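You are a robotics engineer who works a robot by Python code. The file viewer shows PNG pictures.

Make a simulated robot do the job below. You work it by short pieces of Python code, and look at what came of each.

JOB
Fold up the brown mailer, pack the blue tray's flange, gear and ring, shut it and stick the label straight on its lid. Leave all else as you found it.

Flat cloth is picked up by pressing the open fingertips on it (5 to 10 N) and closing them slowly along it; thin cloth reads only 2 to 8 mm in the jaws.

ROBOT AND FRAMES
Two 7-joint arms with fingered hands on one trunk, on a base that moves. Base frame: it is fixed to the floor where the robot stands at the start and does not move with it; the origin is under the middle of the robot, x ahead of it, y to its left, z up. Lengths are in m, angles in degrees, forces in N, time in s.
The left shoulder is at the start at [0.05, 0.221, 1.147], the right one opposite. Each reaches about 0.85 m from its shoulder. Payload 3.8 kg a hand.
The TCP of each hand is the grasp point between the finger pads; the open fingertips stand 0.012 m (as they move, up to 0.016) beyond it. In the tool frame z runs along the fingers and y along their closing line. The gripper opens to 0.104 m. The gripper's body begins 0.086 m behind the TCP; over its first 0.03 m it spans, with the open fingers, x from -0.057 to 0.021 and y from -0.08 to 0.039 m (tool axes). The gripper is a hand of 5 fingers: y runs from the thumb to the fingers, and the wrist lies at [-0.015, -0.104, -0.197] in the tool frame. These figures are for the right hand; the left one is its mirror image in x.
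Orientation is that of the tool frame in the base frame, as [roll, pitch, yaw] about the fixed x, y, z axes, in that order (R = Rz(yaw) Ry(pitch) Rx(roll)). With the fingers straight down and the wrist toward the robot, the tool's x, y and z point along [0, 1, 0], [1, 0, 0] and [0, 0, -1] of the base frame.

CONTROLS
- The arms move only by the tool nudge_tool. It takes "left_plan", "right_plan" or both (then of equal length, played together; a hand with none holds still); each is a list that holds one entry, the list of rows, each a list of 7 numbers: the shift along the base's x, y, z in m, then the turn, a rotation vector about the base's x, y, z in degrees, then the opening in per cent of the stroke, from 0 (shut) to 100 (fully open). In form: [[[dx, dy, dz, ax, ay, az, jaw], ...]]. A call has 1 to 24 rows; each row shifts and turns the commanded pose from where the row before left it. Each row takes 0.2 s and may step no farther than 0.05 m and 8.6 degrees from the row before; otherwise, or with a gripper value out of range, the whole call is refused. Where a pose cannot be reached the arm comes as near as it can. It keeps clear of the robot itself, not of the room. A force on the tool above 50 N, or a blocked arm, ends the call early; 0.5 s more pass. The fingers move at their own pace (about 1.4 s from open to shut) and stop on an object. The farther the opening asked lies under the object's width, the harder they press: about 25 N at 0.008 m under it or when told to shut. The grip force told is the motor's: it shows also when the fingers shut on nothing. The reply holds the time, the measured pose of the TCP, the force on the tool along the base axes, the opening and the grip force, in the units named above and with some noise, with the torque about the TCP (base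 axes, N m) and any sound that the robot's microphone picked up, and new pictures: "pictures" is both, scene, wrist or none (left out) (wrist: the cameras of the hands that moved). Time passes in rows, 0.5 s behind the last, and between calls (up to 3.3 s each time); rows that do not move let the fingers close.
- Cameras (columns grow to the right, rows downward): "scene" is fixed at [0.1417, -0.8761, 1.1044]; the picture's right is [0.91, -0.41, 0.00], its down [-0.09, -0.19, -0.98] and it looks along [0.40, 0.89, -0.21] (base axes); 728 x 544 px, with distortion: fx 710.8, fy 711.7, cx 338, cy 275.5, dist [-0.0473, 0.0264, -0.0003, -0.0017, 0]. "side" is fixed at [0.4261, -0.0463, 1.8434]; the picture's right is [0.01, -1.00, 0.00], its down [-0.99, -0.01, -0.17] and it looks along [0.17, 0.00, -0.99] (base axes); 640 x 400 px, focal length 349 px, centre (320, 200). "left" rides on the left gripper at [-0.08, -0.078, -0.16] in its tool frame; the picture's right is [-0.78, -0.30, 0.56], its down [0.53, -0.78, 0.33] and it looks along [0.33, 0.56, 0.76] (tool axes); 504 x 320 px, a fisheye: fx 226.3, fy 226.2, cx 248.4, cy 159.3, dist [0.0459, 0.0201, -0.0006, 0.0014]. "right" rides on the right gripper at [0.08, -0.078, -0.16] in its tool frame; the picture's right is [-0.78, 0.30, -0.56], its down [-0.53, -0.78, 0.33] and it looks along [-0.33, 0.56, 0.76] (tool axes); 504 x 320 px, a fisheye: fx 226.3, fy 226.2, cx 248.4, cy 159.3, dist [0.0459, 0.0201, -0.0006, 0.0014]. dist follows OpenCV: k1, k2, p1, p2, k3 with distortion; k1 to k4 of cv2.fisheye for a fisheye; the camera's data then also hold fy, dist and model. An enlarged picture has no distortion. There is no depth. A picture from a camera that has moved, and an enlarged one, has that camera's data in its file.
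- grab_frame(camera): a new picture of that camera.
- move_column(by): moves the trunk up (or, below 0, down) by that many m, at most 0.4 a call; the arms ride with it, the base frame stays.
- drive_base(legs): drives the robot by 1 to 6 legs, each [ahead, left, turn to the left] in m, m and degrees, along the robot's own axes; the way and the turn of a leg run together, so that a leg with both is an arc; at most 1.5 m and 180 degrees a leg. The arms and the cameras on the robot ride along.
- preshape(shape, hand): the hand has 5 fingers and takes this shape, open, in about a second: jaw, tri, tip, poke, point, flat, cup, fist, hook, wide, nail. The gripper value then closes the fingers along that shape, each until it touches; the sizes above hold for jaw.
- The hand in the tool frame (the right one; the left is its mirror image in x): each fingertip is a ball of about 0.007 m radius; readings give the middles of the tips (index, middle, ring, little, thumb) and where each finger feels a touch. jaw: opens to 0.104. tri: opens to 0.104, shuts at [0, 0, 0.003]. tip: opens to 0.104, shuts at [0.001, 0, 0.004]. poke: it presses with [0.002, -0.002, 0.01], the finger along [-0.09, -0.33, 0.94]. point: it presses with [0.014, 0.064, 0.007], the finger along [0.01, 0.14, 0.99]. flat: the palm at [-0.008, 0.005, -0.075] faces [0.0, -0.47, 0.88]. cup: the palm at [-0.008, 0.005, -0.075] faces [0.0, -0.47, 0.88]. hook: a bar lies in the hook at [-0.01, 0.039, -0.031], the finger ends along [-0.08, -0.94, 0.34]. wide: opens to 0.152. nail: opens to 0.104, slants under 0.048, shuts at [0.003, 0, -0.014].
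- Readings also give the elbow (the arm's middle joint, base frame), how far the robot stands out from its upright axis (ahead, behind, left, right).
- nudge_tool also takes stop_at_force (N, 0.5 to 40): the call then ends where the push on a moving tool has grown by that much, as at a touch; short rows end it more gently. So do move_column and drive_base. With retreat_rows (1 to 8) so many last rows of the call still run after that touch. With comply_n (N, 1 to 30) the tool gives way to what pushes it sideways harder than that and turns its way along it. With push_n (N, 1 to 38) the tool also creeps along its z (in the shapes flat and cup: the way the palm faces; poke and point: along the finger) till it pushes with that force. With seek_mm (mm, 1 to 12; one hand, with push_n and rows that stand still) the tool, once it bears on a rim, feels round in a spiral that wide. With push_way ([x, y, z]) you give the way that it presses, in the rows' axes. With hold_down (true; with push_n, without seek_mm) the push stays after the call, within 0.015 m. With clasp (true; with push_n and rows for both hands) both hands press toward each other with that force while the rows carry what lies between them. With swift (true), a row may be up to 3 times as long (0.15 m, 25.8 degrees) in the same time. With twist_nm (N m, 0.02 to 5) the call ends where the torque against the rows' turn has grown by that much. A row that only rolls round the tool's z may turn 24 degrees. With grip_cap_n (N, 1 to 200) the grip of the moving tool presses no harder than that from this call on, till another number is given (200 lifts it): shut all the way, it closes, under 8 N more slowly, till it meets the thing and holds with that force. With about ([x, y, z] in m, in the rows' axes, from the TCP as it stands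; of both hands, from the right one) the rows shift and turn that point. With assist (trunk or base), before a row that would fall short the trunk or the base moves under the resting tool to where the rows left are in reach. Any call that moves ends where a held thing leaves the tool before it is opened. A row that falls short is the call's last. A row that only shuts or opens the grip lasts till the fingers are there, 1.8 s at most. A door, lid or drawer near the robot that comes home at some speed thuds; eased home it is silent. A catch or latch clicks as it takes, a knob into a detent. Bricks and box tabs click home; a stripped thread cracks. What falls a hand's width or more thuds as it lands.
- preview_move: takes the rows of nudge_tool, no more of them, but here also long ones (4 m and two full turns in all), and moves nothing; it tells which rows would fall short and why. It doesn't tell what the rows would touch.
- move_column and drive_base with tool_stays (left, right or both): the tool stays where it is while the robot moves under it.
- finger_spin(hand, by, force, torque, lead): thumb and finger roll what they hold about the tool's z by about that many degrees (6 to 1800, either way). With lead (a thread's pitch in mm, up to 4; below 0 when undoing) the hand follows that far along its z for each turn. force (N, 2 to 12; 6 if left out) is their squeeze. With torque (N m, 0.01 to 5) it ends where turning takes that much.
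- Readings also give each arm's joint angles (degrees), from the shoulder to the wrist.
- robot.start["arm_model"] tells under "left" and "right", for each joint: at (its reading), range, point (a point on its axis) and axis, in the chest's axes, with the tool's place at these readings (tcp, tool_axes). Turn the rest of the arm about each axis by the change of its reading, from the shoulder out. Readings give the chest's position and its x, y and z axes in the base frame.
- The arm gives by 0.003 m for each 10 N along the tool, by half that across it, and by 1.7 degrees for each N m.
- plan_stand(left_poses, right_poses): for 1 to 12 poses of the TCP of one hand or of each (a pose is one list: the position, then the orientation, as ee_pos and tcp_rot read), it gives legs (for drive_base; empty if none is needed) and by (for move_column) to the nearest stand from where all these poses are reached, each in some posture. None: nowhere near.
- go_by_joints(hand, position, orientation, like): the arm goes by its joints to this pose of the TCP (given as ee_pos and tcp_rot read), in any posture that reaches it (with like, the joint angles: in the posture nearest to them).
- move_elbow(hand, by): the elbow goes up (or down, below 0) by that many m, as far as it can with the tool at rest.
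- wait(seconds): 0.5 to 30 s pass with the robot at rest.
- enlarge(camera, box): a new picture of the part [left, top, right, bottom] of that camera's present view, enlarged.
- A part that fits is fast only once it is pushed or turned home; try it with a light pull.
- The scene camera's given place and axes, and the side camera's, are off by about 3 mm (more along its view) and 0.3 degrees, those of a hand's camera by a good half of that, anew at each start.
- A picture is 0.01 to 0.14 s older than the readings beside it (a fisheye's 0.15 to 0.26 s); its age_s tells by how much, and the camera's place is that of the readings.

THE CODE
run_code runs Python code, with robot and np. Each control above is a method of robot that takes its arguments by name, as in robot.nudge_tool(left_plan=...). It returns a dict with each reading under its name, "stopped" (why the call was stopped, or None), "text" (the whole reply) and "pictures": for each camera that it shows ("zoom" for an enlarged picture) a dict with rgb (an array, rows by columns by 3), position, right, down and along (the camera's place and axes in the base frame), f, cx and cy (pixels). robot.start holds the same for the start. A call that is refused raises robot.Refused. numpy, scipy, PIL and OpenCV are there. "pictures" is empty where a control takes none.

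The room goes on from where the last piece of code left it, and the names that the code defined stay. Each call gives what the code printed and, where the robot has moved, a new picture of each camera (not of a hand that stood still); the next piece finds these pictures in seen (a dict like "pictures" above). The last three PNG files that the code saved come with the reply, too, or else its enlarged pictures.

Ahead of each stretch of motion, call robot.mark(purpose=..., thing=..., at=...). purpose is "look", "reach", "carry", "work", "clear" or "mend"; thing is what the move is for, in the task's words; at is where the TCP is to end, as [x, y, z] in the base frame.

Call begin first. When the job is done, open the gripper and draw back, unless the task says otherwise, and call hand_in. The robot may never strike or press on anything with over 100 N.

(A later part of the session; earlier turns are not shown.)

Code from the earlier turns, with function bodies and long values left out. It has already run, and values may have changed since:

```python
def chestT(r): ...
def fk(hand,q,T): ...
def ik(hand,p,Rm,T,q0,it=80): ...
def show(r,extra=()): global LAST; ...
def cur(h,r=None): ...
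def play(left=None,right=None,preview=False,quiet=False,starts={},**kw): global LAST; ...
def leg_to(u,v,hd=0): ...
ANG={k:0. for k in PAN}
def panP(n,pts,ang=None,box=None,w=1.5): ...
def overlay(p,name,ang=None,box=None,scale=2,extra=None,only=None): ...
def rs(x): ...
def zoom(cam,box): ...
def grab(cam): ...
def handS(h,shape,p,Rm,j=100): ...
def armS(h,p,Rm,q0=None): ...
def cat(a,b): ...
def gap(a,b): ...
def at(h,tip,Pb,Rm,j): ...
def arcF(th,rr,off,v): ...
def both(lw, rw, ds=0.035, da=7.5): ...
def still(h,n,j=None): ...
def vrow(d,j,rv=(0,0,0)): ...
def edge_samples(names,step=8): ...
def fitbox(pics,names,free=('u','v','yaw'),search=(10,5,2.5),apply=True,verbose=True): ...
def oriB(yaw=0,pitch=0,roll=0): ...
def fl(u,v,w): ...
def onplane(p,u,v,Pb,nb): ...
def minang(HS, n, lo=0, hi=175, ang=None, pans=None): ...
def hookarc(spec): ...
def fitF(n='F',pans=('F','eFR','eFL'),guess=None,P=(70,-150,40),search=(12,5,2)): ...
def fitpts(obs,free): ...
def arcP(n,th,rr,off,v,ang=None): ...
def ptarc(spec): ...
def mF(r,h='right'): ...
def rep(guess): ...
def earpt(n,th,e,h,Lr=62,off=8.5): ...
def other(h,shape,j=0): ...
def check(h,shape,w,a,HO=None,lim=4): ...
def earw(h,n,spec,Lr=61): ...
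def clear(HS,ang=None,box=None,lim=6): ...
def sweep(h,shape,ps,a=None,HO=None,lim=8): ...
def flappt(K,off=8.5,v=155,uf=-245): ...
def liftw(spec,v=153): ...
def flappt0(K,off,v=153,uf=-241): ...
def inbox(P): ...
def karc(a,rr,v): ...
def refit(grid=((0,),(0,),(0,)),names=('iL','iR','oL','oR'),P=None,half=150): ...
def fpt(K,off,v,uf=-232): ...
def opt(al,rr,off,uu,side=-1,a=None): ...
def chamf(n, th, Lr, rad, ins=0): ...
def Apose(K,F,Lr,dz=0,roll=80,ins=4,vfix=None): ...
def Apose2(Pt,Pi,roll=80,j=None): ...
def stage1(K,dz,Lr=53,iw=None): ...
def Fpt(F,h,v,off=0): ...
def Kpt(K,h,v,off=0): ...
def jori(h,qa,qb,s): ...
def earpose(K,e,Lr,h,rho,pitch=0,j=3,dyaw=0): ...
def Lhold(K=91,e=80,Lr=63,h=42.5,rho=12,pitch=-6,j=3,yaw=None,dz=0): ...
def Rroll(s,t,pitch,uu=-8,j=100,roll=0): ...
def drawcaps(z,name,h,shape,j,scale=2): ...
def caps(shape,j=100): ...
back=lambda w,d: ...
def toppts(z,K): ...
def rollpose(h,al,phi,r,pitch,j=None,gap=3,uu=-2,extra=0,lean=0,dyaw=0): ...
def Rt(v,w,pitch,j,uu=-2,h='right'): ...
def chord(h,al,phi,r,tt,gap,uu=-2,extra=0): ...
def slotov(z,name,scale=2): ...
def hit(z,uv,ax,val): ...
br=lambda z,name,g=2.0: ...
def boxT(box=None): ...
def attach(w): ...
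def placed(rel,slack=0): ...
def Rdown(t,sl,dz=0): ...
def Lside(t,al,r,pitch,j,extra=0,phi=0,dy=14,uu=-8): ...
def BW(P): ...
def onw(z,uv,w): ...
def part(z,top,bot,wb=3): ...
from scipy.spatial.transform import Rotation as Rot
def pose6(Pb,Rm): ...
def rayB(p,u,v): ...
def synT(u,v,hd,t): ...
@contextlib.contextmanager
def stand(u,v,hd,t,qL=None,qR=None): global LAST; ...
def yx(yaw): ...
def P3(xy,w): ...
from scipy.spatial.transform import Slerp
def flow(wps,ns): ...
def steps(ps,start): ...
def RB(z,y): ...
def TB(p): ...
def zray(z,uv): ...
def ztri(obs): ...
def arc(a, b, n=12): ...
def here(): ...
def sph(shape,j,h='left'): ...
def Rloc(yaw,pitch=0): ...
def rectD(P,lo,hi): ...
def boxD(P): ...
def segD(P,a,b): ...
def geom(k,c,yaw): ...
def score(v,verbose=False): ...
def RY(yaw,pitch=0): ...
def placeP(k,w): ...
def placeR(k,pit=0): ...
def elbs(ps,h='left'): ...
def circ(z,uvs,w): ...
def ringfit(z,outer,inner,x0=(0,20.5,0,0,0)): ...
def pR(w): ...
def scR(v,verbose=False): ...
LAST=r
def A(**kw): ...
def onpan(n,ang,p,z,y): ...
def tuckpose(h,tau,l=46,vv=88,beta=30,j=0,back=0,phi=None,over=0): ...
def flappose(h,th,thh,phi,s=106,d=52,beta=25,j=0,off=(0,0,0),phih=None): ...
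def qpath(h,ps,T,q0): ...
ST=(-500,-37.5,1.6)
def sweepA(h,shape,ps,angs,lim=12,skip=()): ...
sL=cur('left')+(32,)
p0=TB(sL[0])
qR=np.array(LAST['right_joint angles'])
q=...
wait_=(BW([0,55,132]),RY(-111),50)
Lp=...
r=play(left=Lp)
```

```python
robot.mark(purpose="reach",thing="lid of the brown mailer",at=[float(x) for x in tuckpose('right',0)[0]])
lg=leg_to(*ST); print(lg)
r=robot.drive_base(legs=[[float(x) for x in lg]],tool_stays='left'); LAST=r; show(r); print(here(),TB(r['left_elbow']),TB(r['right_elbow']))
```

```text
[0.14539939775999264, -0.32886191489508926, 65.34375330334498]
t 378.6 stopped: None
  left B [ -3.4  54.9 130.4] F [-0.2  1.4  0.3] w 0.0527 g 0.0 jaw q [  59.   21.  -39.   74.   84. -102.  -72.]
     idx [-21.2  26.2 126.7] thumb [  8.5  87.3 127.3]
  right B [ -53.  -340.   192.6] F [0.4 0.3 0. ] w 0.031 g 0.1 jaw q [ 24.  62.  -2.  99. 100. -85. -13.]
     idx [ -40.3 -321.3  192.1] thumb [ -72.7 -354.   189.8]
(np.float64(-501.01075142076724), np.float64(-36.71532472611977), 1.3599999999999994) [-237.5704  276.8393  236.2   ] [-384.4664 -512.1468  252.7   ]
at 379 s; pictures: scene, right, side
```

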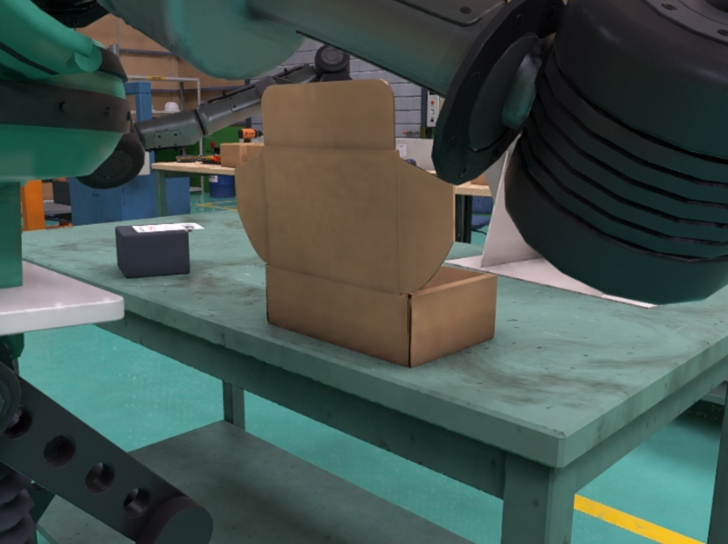

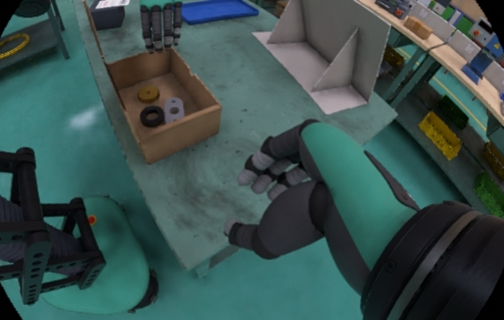

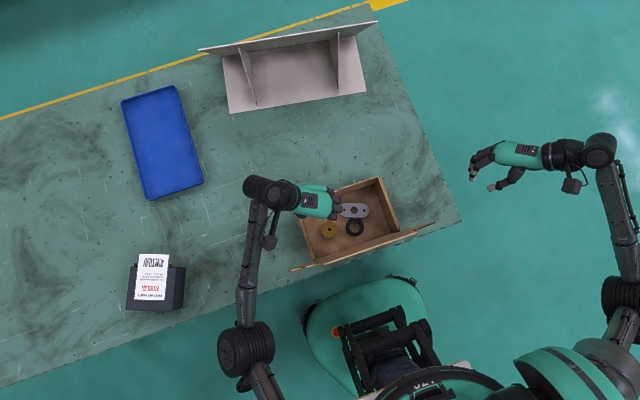

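```python
zs=zoom('side',[280,165,445,280]); zc=zoom('scene',[225,65,510,375]); pl=grab('left')
ON=['F','K','lid','tuck','fL','fR','sL','sR']
overlay(zs,'o1.png',scale=2,only=ON); overlay(zc,'o2.png',scale=2,only=ON); overlay(pl,'o3.png',scale=2,only=ON)
```

```text
at 379 s; pictures: o1.png, o2.png, o3.png
```

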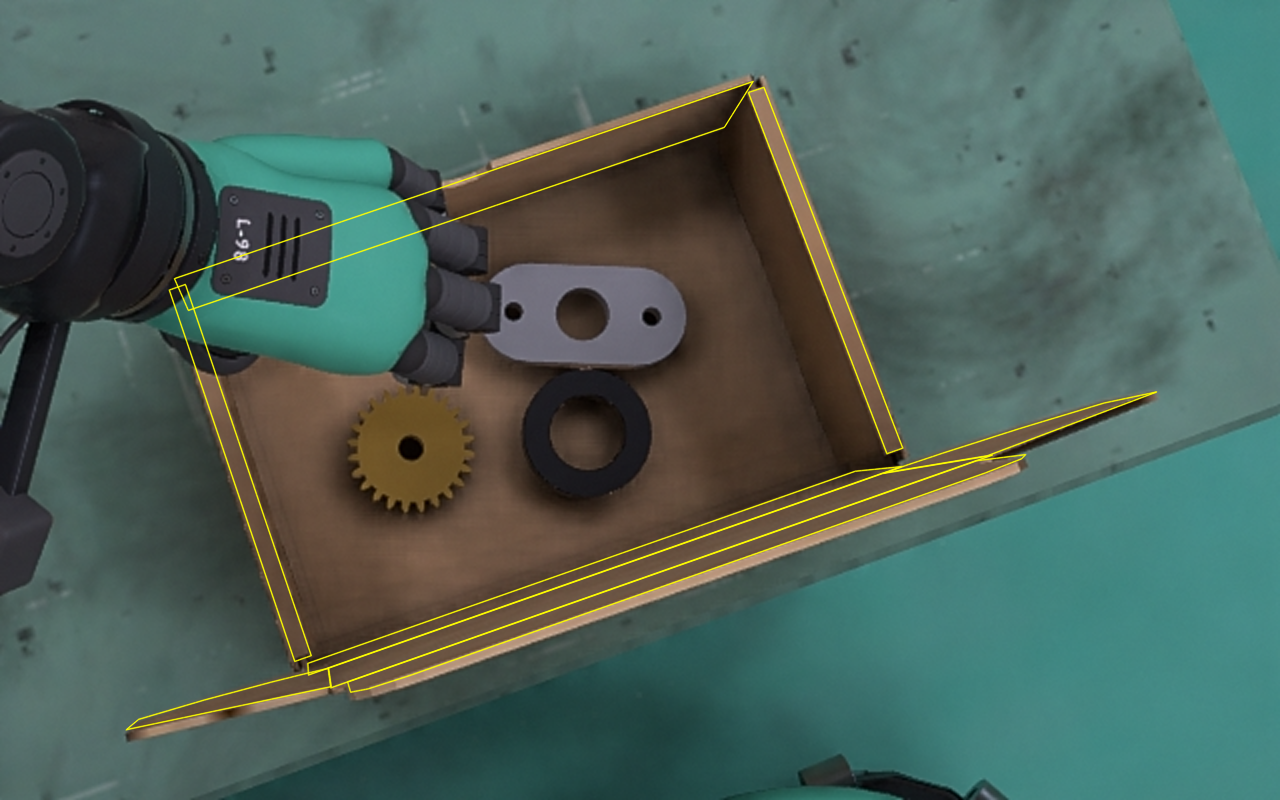

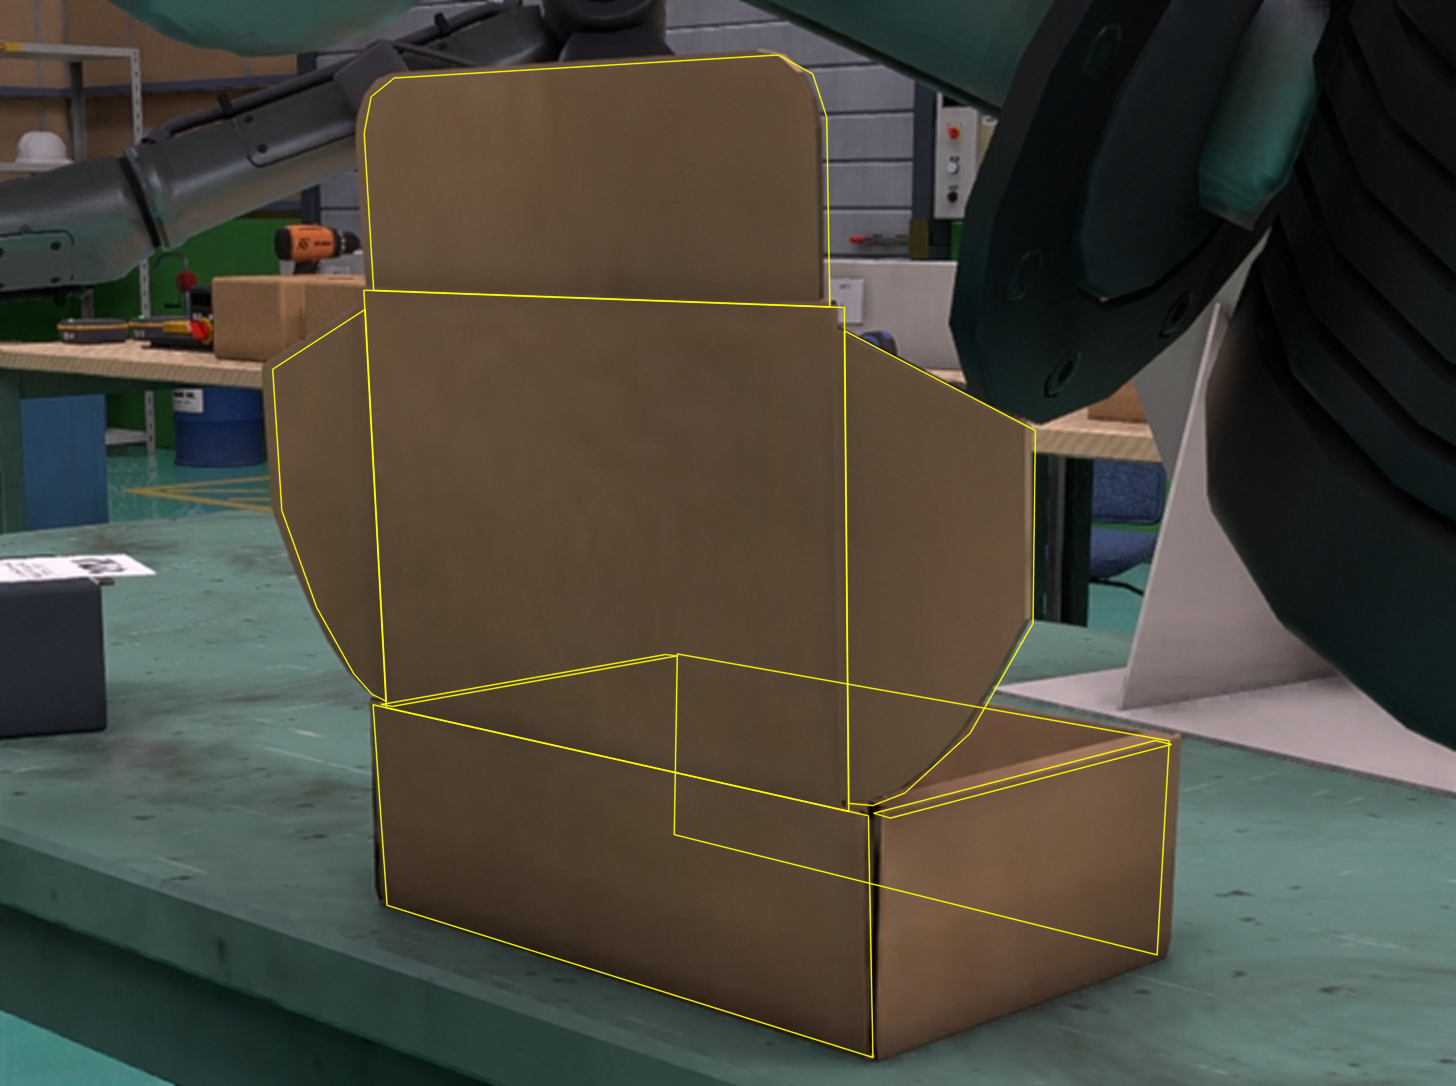

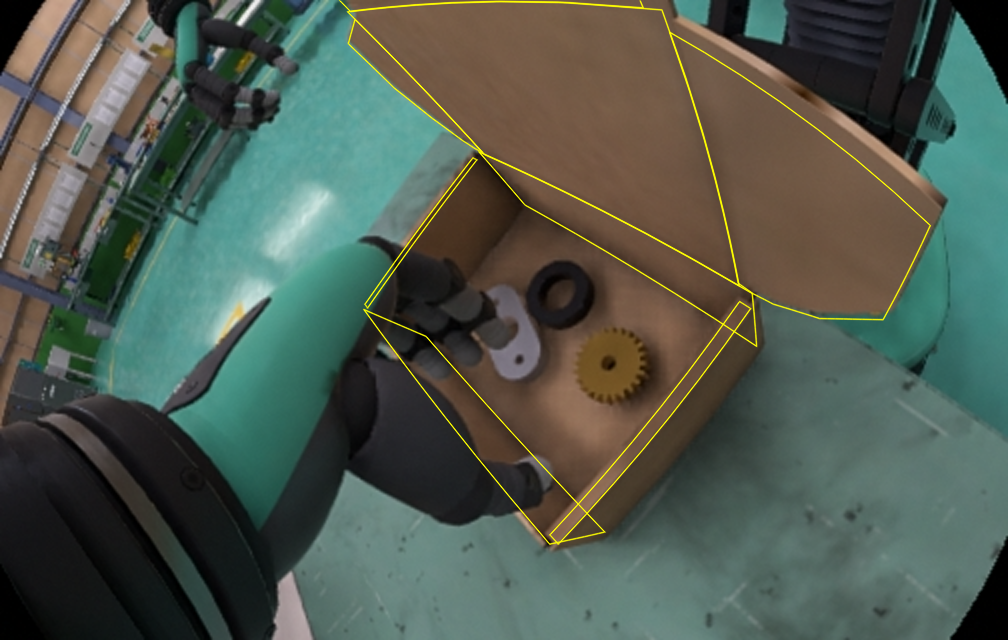

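```python
ANG['fL']=5.0
FB=dict(beta=22,d=49,s=105)
sL=cur('left')+(50,); sR=cur('right')+(30,)
preL=flappose('left',ANG['fL'],ANG['fL'],ANG['lid'],j=32,off=(14,44,0),**FB)
preR=tuckpose('right',ANG['tuck'],back=42,j=32,over=5)
print(TB(preL[0]),TB(preR[0]))
Sl=Slerp([0,1],Rot.from_matrix([sL[1],preL[1]]))
Lp=flow([sL,(BW([5,150,160]),Sl([0.3])[0].as_matrix(),45),(BW([-35,205,185]),Sl([0.68])[0].as_matrix(),38),preL],[6,7,6])
Rp=flow([sR,(TB(preR[0])*0+BW(TB(preR[0])+[6,-60,12]),Slerp([0,1],Rot.from_matrix([sR[1],preR[1]]))([0.7])[0].as_matrix(),32),preR],[13,6])
print(steps(Lp,sL),steps(Rp,sR))
sweepA('left','jaw',Lp,[ANG]*len(Lp),lim=25); sweepA('right','jaw',Rp,[ANG]*len(Rp),lim=25); elbs(Lp); elbs(Rp,'right')
```

```text
[-111.8617  176.542   197.601 ] [-115.0782 -151.2025  294.6813]
(np.float64(20.5), np.float64(6.5)) (np.float64(19.6), np.float64(2.7))
left near {'fL:fin': (22.9, 18), 'fL:th': (24.4, 18)} err 0.0 
   qmin [ -16.   23.  -36.   67.   86. -103.  -70.] qmax [ 58.  46.  21. 123. 111. -57.  19.] dq 8.0
right near {'tuck:fin': (21.5, 18), 'tuck:th': (23.2, 18)} err 0.0 
   qmin [  2.  57.  -0. 101.  83. -85.  -9.] qmax [ 23.  64.  18. 141. 106. -57.  64.] dq 4.0
2 [  57.   26.  -31.   69.   90. -103.  -65.] dq 3 err 0.0 elb [-248.  304.  236.]
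5 [  54.   30.  -24.   67.   96. -101.  -55.] dq 4 err 0.0 elb [-264.  326.  231.]
8 [ 46.  36. -17.  72. 102. -97. -40.] dq 5 err 0.0 elb [-297.  351.  215.]
11 [ 33.  41.  -7.  82. 108. -88. -25.] dq 5 err 0.0 elb [-347.  377.  196.]
14 [ 15.  45.   4.  97. 111. -76.  -8.] dq 7 err 0.0 elb [-415.  394.  180.]
17 [ -8.  45.  17. 116. 108. -61.  12.] dq 8 err 0.0 elb [-497.  395.  173.]
18 [-16.  43.  21. 123. 105. -57.  19.] dq 8 err 0.0 elb [-526.  391.  173.]
2 [ 20.  63.   4. 107. 104. -83.   0.] dq 4 err 0.0 elb [-396. -518.  259.]
5 [ 16.  64.  10. 114. 106. -80.  13.] dq 4 err 0.0 elb [-406. -521.  259.]
8 [ 12.  63.  15. 121. 105. -76.  25.] dq 4 err 0.0 elb [-413. -520.  254.]
11 [  9.  61.  18. 127. 102. -71.  37.] dq 4 err 0.0 elb [-421. -516.  244.]
14 [  5.  59.  18. 134.  96. -65.  48.] dq 4 err 0.0 elb [-429. -512.  233.]
17 [  2.  57.  15. 139.  87. -59.  60.] dq 4 err 0.0 elb [-436. -507.  224.]
18 [  2.  57.  13. 141.  83. -57.  64.] dq 4 err 0.0 elb [-438. -505.  220.]
at 379 s; pictures: none, as the robot has not moved
```

```python
robot.mark(purpose="reach",thing="tuck of the mailer's lid",at=[float(x) for x in tuckpose('right',0)[0]])
r=play(left=Lp,right=Rp); print(TB(r['left_elbow']),TB(r['right_elbow']))
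pr=grab('right'); pl=grab('left'); overlay(pr,'o1.png',scale=2,only=ON); overlay(pl,'o2.png',scale=2,only=ON)
```

```text
t 383.0 stopped: None
  left B [-110.5  175.   197.2] F [ 0.5 -0.1  1. ] w 0.0338 g 0.0 jaw q [-15.  42.  21. 123. 104. -57.  20.]
     idx [-87.3 167.5 202.2] thumb [-135.1  173.1  195.8]
  right B [-112.5 -151.7  294.6] F [0.3 0.  0. ] w 0.0321 g 0.1 jaw q [  2.  56.  13. 140.  84. -57.  64.]
     idx [ -89.5 -144.8  297.6] thumb [-137.1 -150.6  295. ]
  * left joints allow a turn about the tool's z of [180.0, -160.0]
  * right joints allow a turn about the tool's z of [120.0, -220.0]
[-523.6797  385.4339  170.    ] [-439.2068 -505.7841  218.4   ]
at 383 s; pictures: scene, right, left, side, o1.png, o2.png
```

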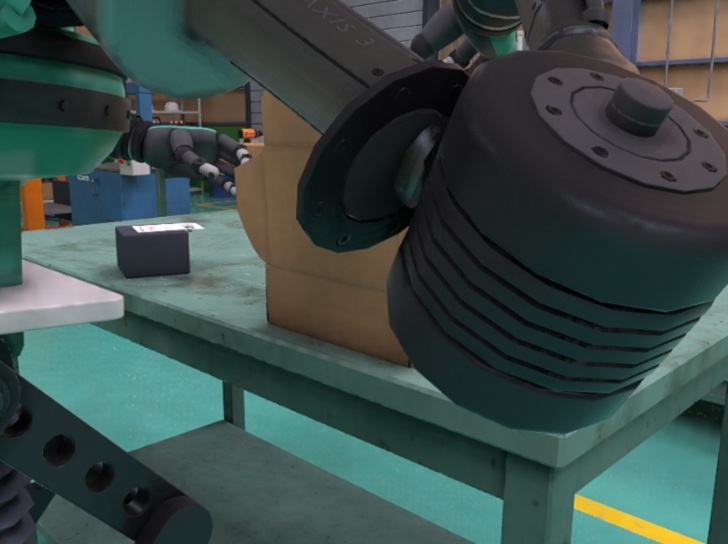

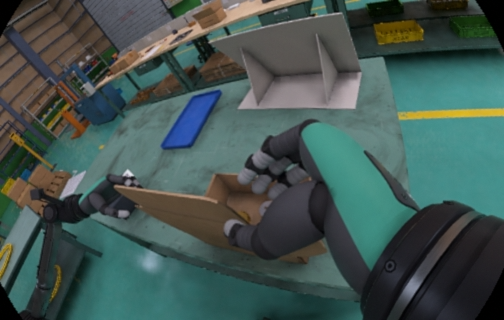

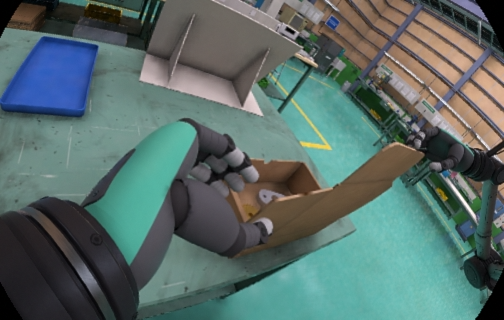

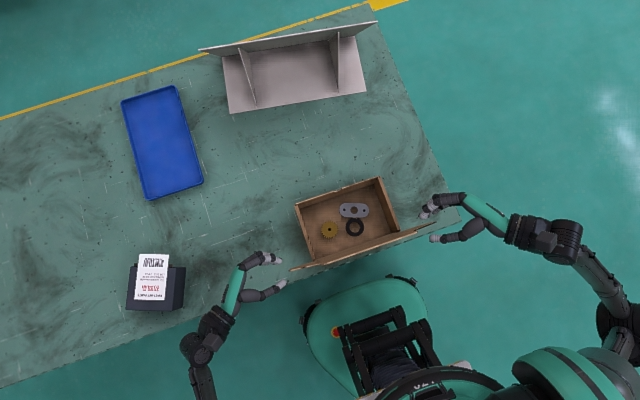

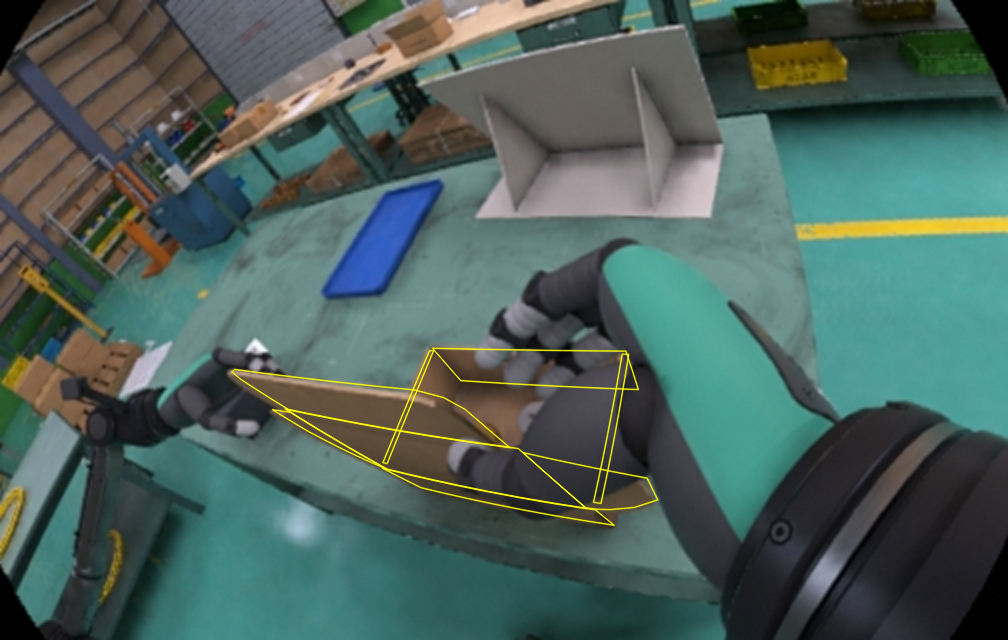

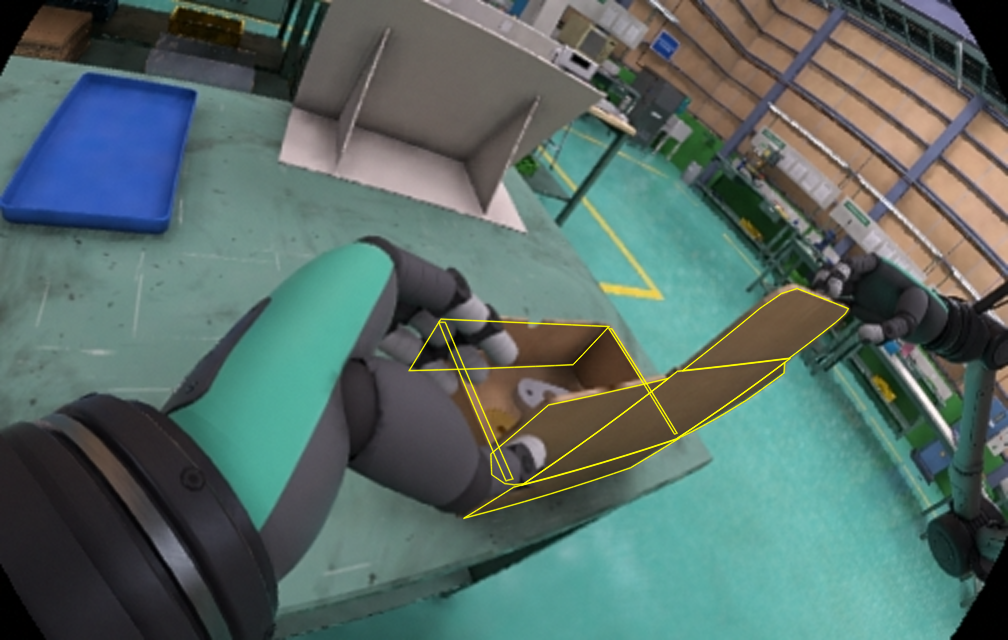

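```python
t0=ANG['tuck']
sR=cur('right')+(32,)
gT=tuckpose('right',t0,j=0,over=5)
Rp=flow([sR,tuckpose('right',t0,back=14,j=24,over=5),tuckpose('right',t0,j=12,over=5)],[2,2])+[gT,gT]
r=play(right=Rp,grip_cap_n=20)
if r['right_touch'] is not None and 0.0005<r['right_grip_width']<0.006 or True:
    print(r['right_touch'],r['right_grip_width'])
```

```text
t 385.5 stopped: None
  left B [-110.6  175.   196.9] F [-0.3 -0.4  0.5] w 0.0338 g 0.1 jaw q [-15.  42.  21. 123. 104. -57.  20.]
     idx [-87.4 167.5 201.9] thumb [-135.2  173.2  195.4]
  right B [-118.6 -113.7  272.4] F [0.3 0.6 0.3] w 0.0006 g 19.7 jaw q [  6.  56.   1. 143.  72. -53.  71.]
     idx [-113.5 -108.6  276. ] thumb [-125.9 -112.3  271.9]
  * left_mean force [-0.11, -0.27, 0.22]
  * right_mean force [0.2, 0.77, 0.43]
  * right_touch [[0.005, -0.0005, 0.0044], [-0.0115, 0.0009, 0.0039], [-0.0277, 0.002, -0.0002], None, [0.0001, -0.0021, 0.002]]
  * right joints allow a turn about the tool's z of [110.0, -230.0]
[[0.005, -0.0005, 0.0044], [-0.0115, 0.0009, 0.0039], [-0.0277, 0.002, -0.0002], None, [0.0001, -0.0021, 0.002]] 0.0006
at 385 s; pictures: scene, right, side
```

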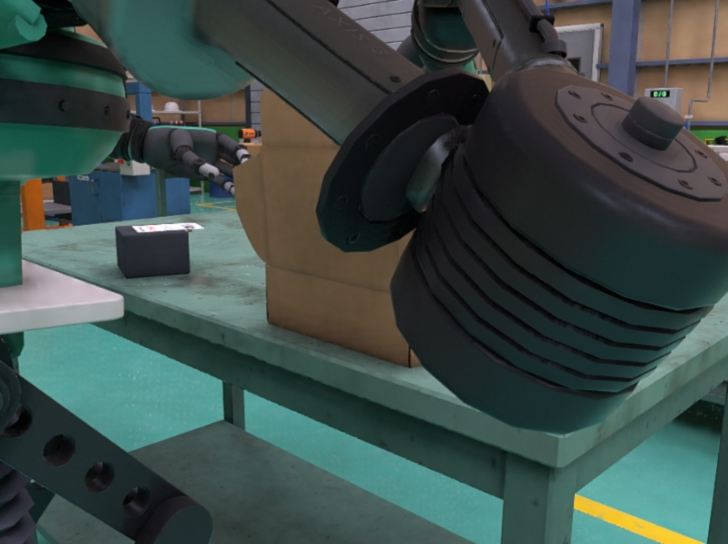

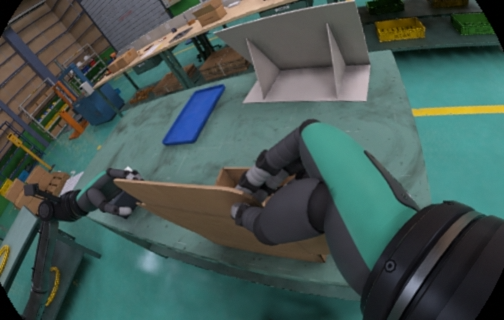

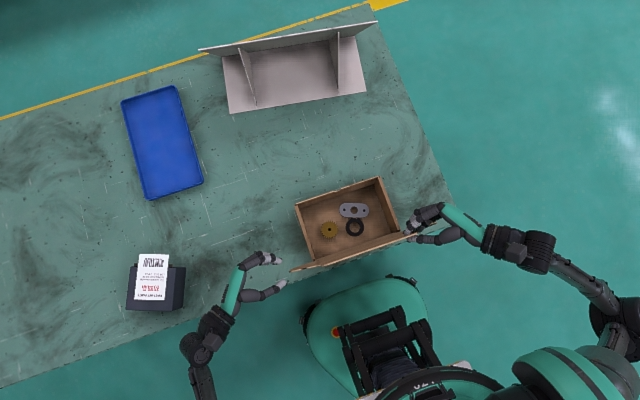

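```python
ts=np.linspace(t0,60,11)[1:]
Rp=[tuckpose('right',t,j=0,over=5+3*t/60) for t in ts]
robot.mark(purpose="work",thing="tuck of the mailer's lid",at=[float(x) for x in tuckpose('right',115)[0]])
r=play(right=Rp,starts={'right':gT}); wT=Rp[-1]
print(r['right_wrist_torque'])
zs=zoom('side',[280,165,445,280]); pl=grab('left')
overlay(zs,'o1.png',ang=A(tuck=60),scale=2,only=ON); overlay(pl,'o2.png',ang=A(tuck=60),scale=2,only=ON)
```

```text
t 387.9 stopped: None
  left B [-109.2  175.   196.3] F [-0.3 -0.4  0.2] w 0.0338 g 0.1 jaw q [-15.  42.  21. 123. 104. -57.  20.]
     idx [-86.1 167.5 201.3] thumb [-133.8  173.2  194.8]
  right B [ -76.7 -111.8  253. ] F [1.4 3.9 2.2] w 0.0007 g 20.3 jaw q [ 48.  43. -28. 104. 101. -95.  97.]
     idx [ -71.4 -107.1  252.2] thumb [ -83.1 -110.3  260.5]
  * right_touch [[0.0046, -0.0017, 0.0037], [-0.0111, 0.0018, 0.0038], [-0.0296, 0.0057, 0.0012], None, [-0.0001, -0.0041, 0.0026]]
  * right joints allow a turn about the tool's z of [80.0, -180.0]
[0.16, -0.17, 0.07]
at 388 s; pictures: scene, right, side, o1.png, o2.png
```

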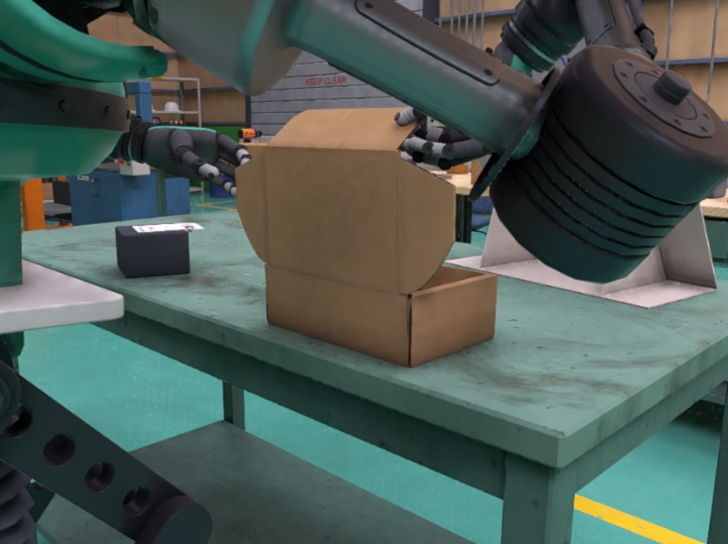

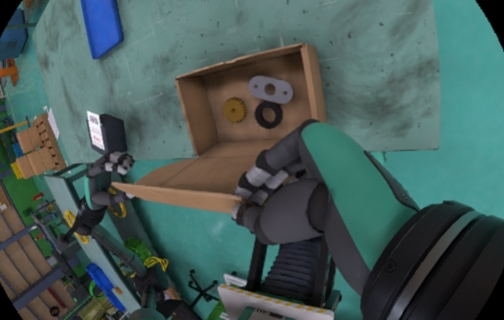

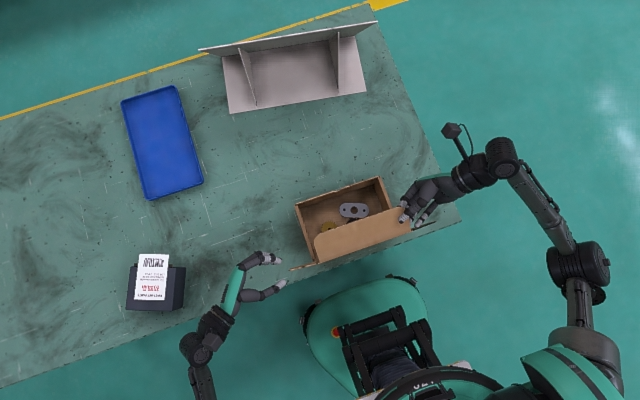

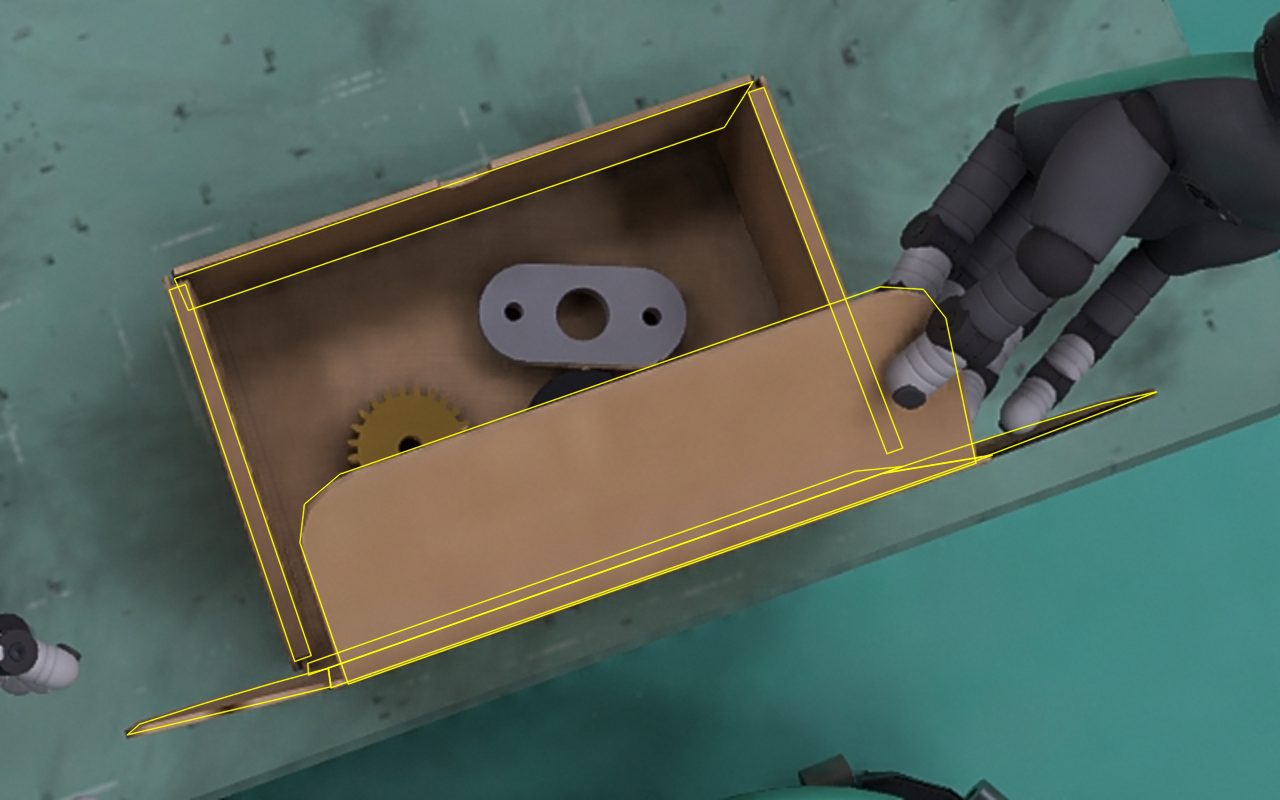

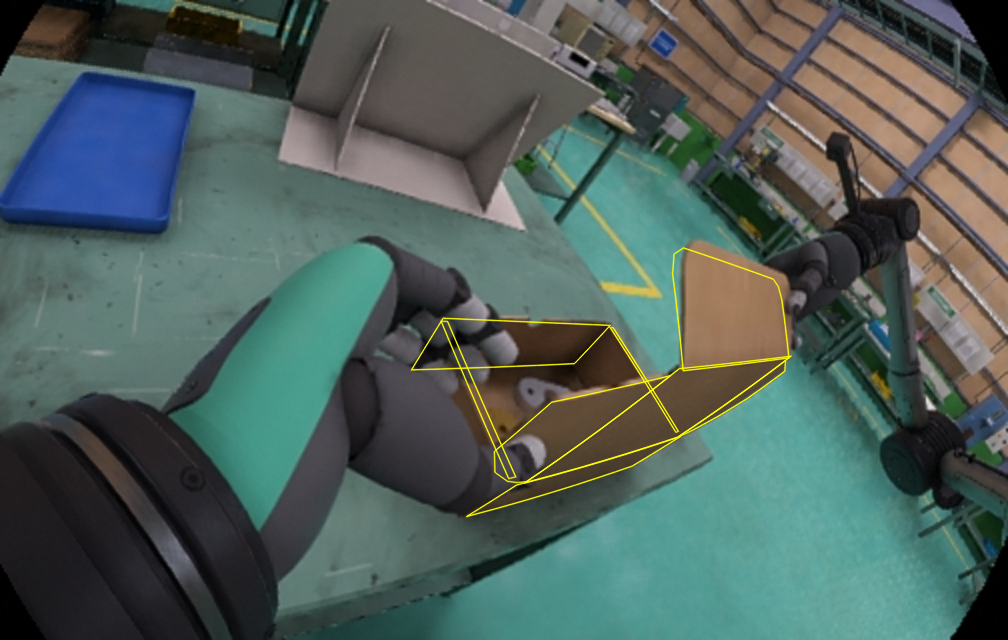

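```python
ts=np.linspace(60,117,10)[1:]
Rp=[tuckpose('right',t,j=0,over=8-5*(t-60)/57) for t in ts]; print(steps(Rp,wT))
r=play(right=Rp,starts={'right':wT}); wT=Rp[-1]; print(r['right_wrist_torque'])
pl=grab('left'); overlay(pl,'o1.png',ang=A(tuck=117),scale=2,only=ON)
if r['stopped'] is None:
    Rp=[tuckpose('right',t,j=0,over=3*(t-70)/47) for t in np.linspace(117,70,8)[1:]]; print(steps(Rp,wT))
    r=play(right=Rp,starts={'right':wT}); wT=Rp[-1]; print(r['right_wrist_torque'])
    pl=grab('left'); overlay(pl,'o2.png',ang=A(tuck=70),scale=2,only=ON)
    zs=zoom('side',[280,165,445,280]); overlay(zs,'o3.png',ang=A(tuck=70),scale=2,only=ON)
```

```text
(np.float64(5.1), np.float64(5.8))
t 390.2 stopped: None
  left B [-109.7  174.1  198.3] F [-0.2  0.4 -0.3] w 0.0338 g 0.1 jaw q [-15.  42.  21. 123. 104. -57.  20.]
     idx [-86.6 166.6 203.3] thumb [-134.3  172.3  196.8]
  right B [ -73.9 -113.4  211.5] F [1.7 0.6 2.3] w 0.0002 g 20.2 jaw q [  58.   36.  -49.   73.  128. -110.  115.]
     idx [ -73.1 -109.6  206.6] thumb [ -72.1 -110.4  219.1]
  * right_touch [[0.0054, -0.0002, 0.0041], [-0.0107, 0.0019, 0.004], [-0.0271, 0.0011, -0.0011], None, [-0.0003, -0.0028, 0.0024]]
  * right joints allow a turn about the tool's z of [20.0, -210.0]
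[0.07, -0.05, -0.07]
(np.float64(5.4), np.float64(7.1))
t 392.0 stopped: None
  left B [-110.1  173.7  198.5] F [-1.3  0.6 -0.4] w 0.0338 g 0.0 jaw q [-15.  42.  21. 123. 104. -57.  20.]
     idx [-87.  166.2 203.5] thumb [-134.7  171.9  197. ]
  right B [ -75.  -111.8  247.1] F [-0.4 -2.  -0.3] w 0.0002 g 19.9 jaw q [ 55.  49. -40. 102. 108. -88.  96.]
     idx [ -69.3 -105.7  243.3] thumb [ -78.7 -110.2  253.4]
  * right_touch [[0.0054, 0.0009, 0.0038], [-0.0109, 0.0011, 0.0033], [-0.0278, 0.0005, -0.0007], None, [-0.0001, -0.0023, 0.0026]]
  * right joints allow a turn about the tool's z of [80.0, -180.0]
[0.06, -0.08, -0.01]
at 392 s; pictures: scene, right, side, o1.png, o2.png, o3.png
```

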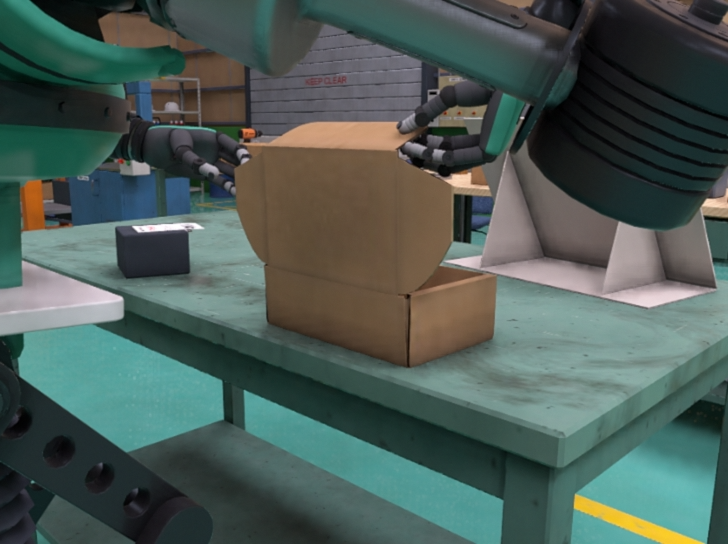

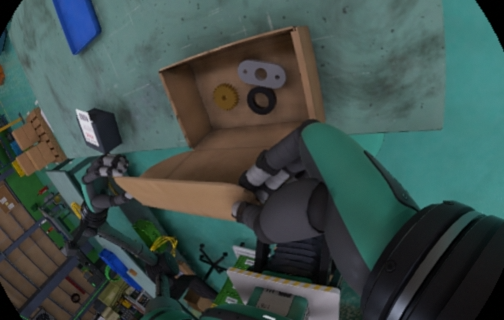

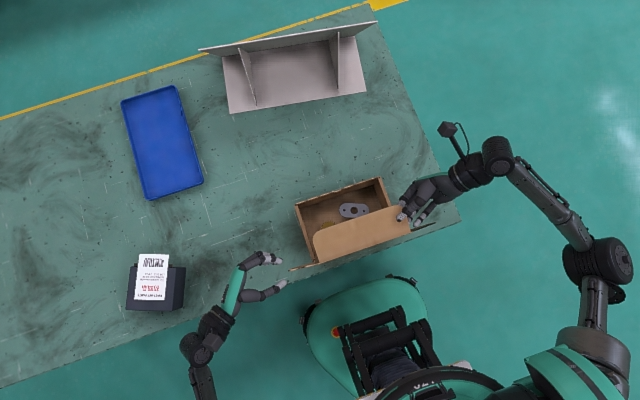

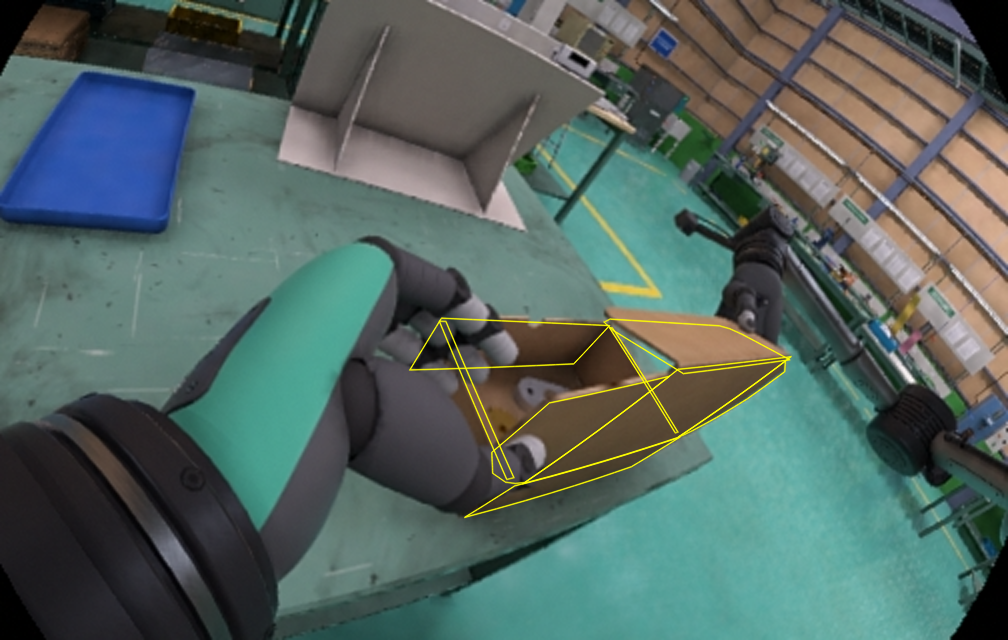

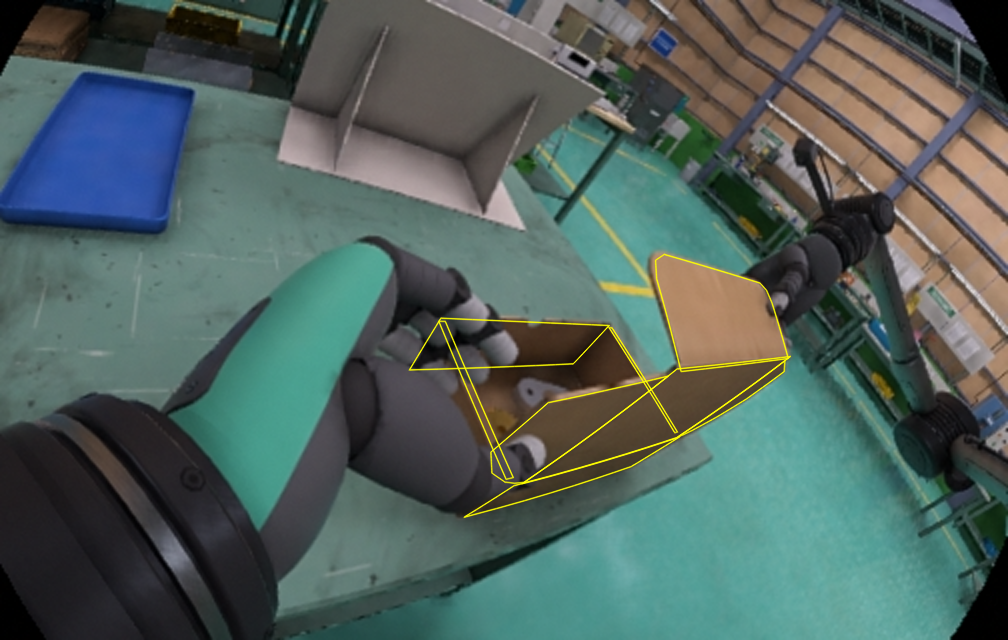

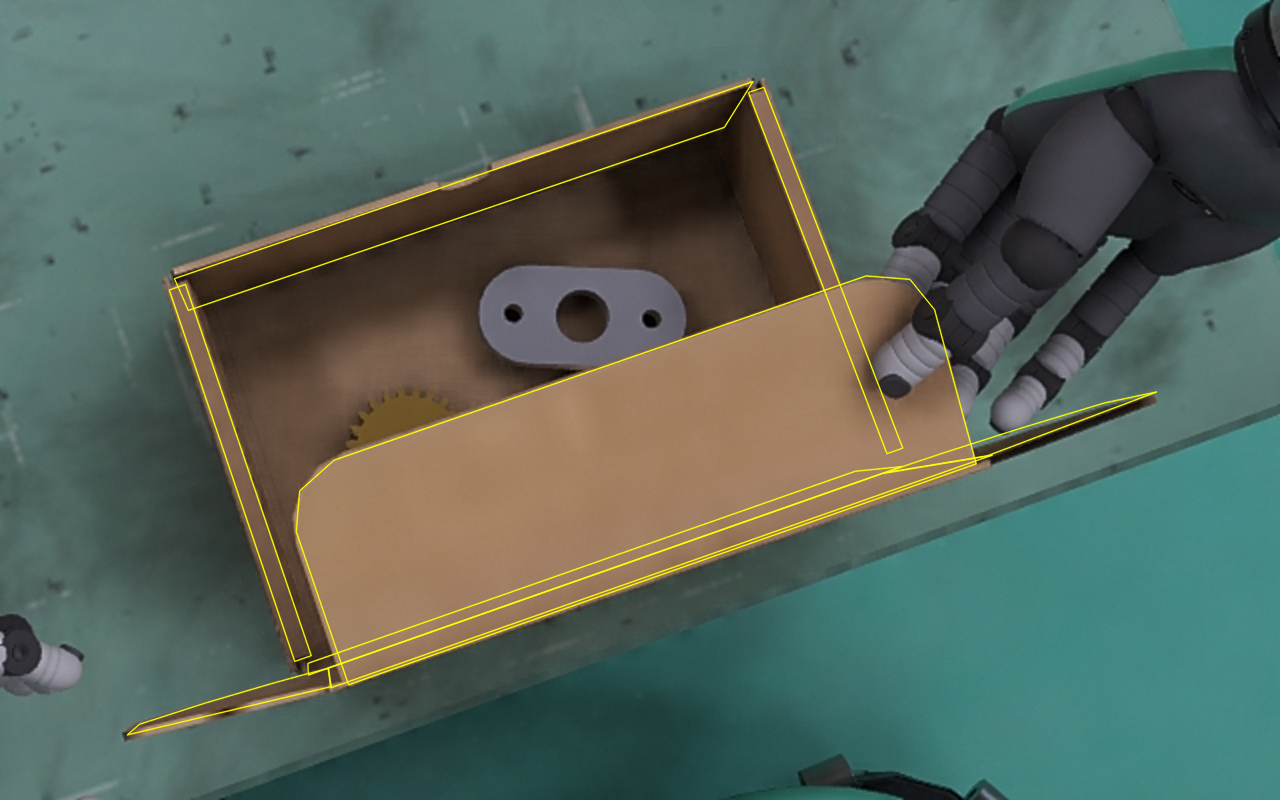

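```python
ANG['tuck']=67
preR=flappose('right',0,0,ANG['lid'],j=32,off=(14,44,0),**FB)
w1_=tuckpose('right',70,j=22); w2_=tuckpose('right',68,back=42,j=28)
Sr=Slerp([0,1],Rot.from_matrix([w2_[1],preR[1]]))
print(TB(w2_[0]),TB(preR[0]))
Rp=[w1_]+flow([w1_,w2_,(BW([-68,-205,240]),Sr([0.45])[0].as_matrix(),32),preR],[3,4,5])
print(steps(Rp,wT)); sweepA('right','jaw',Rp,[ANG]*len(Rp),lim=18)
for i,p in enumerate(Rp): print(i,clear(handS('right','jaw',*p),ANG,None,12))
```

```text
[ -50.7308 -149.3655  255.2644] [-108.3536 -230.1697  197.2848]
(np.float64(16.9), np.float64(7.7))
right near {'lid:fin': (15.9, 0), 'tuck:fin': (10.3, 0), 'tuck:th': (6.4, 0), 'fR:fin': (12.6, 0)} err 0.2 
   qmin [   6.   48. -119.   95.  108.  -92.  -21.] qmax [101. 102. -14. 127. 164. -22.  95.] dq 47.0
0 {'tuck:fin': 10.3, 'tuck:th': 6.4}
1 {'tuck:fin': 11.6, 'tuck:th': 7.9}
2 {'tuck:th': 11.9}
3 {}
4 {}
5 {}
6 {}
7 {}
8 {}
9 {}
10 {}
11 {}
12 {}
at 392 s; pictures: none, as the robot has not moved
```

```python
T=chestT(LAST); print(TB(LAST['right_elbow']))
for x in qpath('right',Rp,T,LAST['right_joint angles']): print(x[0].round(0),x[3].round(0))
def lower(h,p,q,dz):
    # null-space walk that changes the elbow height by dz (mm)
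    q=np.array(q,float); z0=fk(h,q,T)[2][3][2]
    for it in range(400):
        f=fk(h,q,T); J=np.vstack([np.cross(f[3],f[0]-f[2]).T,f[3].T]); n=np.linalg.svd(J)[2][-1]
        e=fk(h,q+n*0.5,T)[2][3][2]-f[2][3][2]
        if (f[2][3][2]-z0)*1000*np.sign(dz)>=abs(dz): break
        q=ik(h,p[0],p[1],T,q+n*1.0*np.sign(e)*np.sign(dz))[0]
    return q
q3=qpath('right',Rp[:4],T,LAST['right_joint angles'])[-1][0]
for dz in (-30,-50,-70):
    q=lower('right',Rp[3],q3,dz); o=qpath('right',Rp[4:],T,q); print(dz,q.round(0),'->',o[-1][0].round(0),o[-1][3].round(0),np.abs(np.diff([x[0] for x in o],axis=0)).max().round(0))
```

```text
[-288.4852 -463.3071  264.4   ]
[ 56.  48. -40. 100. 108. -89.  95.] [-286. -460.  264.]
[ 57.  48. -40.  97. 108. -91.  93.] [-283. -459.  268.]
[ 58.  49. -39.  95. 108. -92.  91.] [-283. -461.  271.]
[ 57.  50. -39.  95. 109. -92.  89.] [-287. -465.  273.]
[ 53.  55. -36. 100. 108. -87.  84.] [-309. -483.  274.]
[ 47.  60. -32. 105. 108. -80.  78.] [-336. -501.  278.]
[ 40.  67. -27. 110. 110. -72.  71.] [-366. -518.  286.]
[ 31.  73. -22. 114. 112. -62.  63.] [-394. -532.  301.]
[ 19.  81. -16. 117. 119. -51.  53.] [-420. -544.  328.]
[  6.  97. -14. 120. 143. -33.  28.] [-434. -548.  404.]
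[ 21. 100. -35. 123. 158. -25.   6.] [-448. -548.  415.]
[ 55.  99. -72. 126. 164. -22. -10.] [-469. -551.  393.]
[ 101.  102. -119.  127.  164.  -22.  -21.] [-495. -550.  357.]
-30 [ 51.  43. -27.  95. 101. -99.  91.] -> [-19.  38.  24. 127.  99. -56.  24.] [-524. -448.  159.] 11.0
-50 [  48.   38.  -20.   95.   96. -105.   92.] -> [-13.  28.  25. 127.  92. -65.  25.] [-514. -409.  127.] 11.0
-70 [  45.   31.  -13.   95.   90. -111.   92.] -> [ -9.  19.  27. 127.  87. -74.  24.] [-499. -368.  105.] 11.0
at 392 s; pictures: none, as the robot has not moved
```

```python
robot.mark(purpose="reach",thing="side flaps of the mailer's lid",at=[float(x) for x in flappose('right',0,0,1,**FB)[0]])
r=robot.move_elbow(hand='right',by=-0.03); LAST=r; print(TB(r['right_elbow']))
o=qpath('right',Rp,chestT(LAST),LAST['right_joint angles']); print(o[-1][0].round(0),o[-1][3].round(0))
if o[-1][3][2]<230:
    r=play(right=Rp,starts={'right':wT}); print(TB(r['right_elbow']))
    pl=grab('left'); pr=grab('right'); overlay(pl,'o1.png',scale=2,only=ON); overlay(pr,'o2.png',scale=2,only=ON)
    zs=zoom('side',[280,165,445,280]); overlay(zs,'o3.png',scale=2,only=ON)
```

```text
[-284.081  -446.3347  240.4   ]
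[-21.  42.  24. 128. 102. -51.  23.] [-527. -465.  176.]
t 397.1 stopped: None
  left B [-109.5  173.7  198.2] F [-0.3  0.2 -0.4] w 0.0338 g 0.0 jaw q [-15.  42.  21. 123. 104. -57.  20.]
     idx [-86.4 166.2 203.2] thumb [-134.1  172.   196.7]
  right B [-108.7 -228.1  199. ] F [ 0.1 -0.   1.1] w 0.0336 g 0.0 jaw q [-21.  40.  24. 129.  99. -54.  24.]
     idx [ -84.9 -221.5  202.7] thumb [-133.3 -225.1  197.1]
  * right joints allow a turn about the tool's z of [170.0, -190.0]
[-528.0624 -457.0933  170.8   ]
at 397 s; pictures: scene, right, side, o1.png, o2.png, o3.png
```

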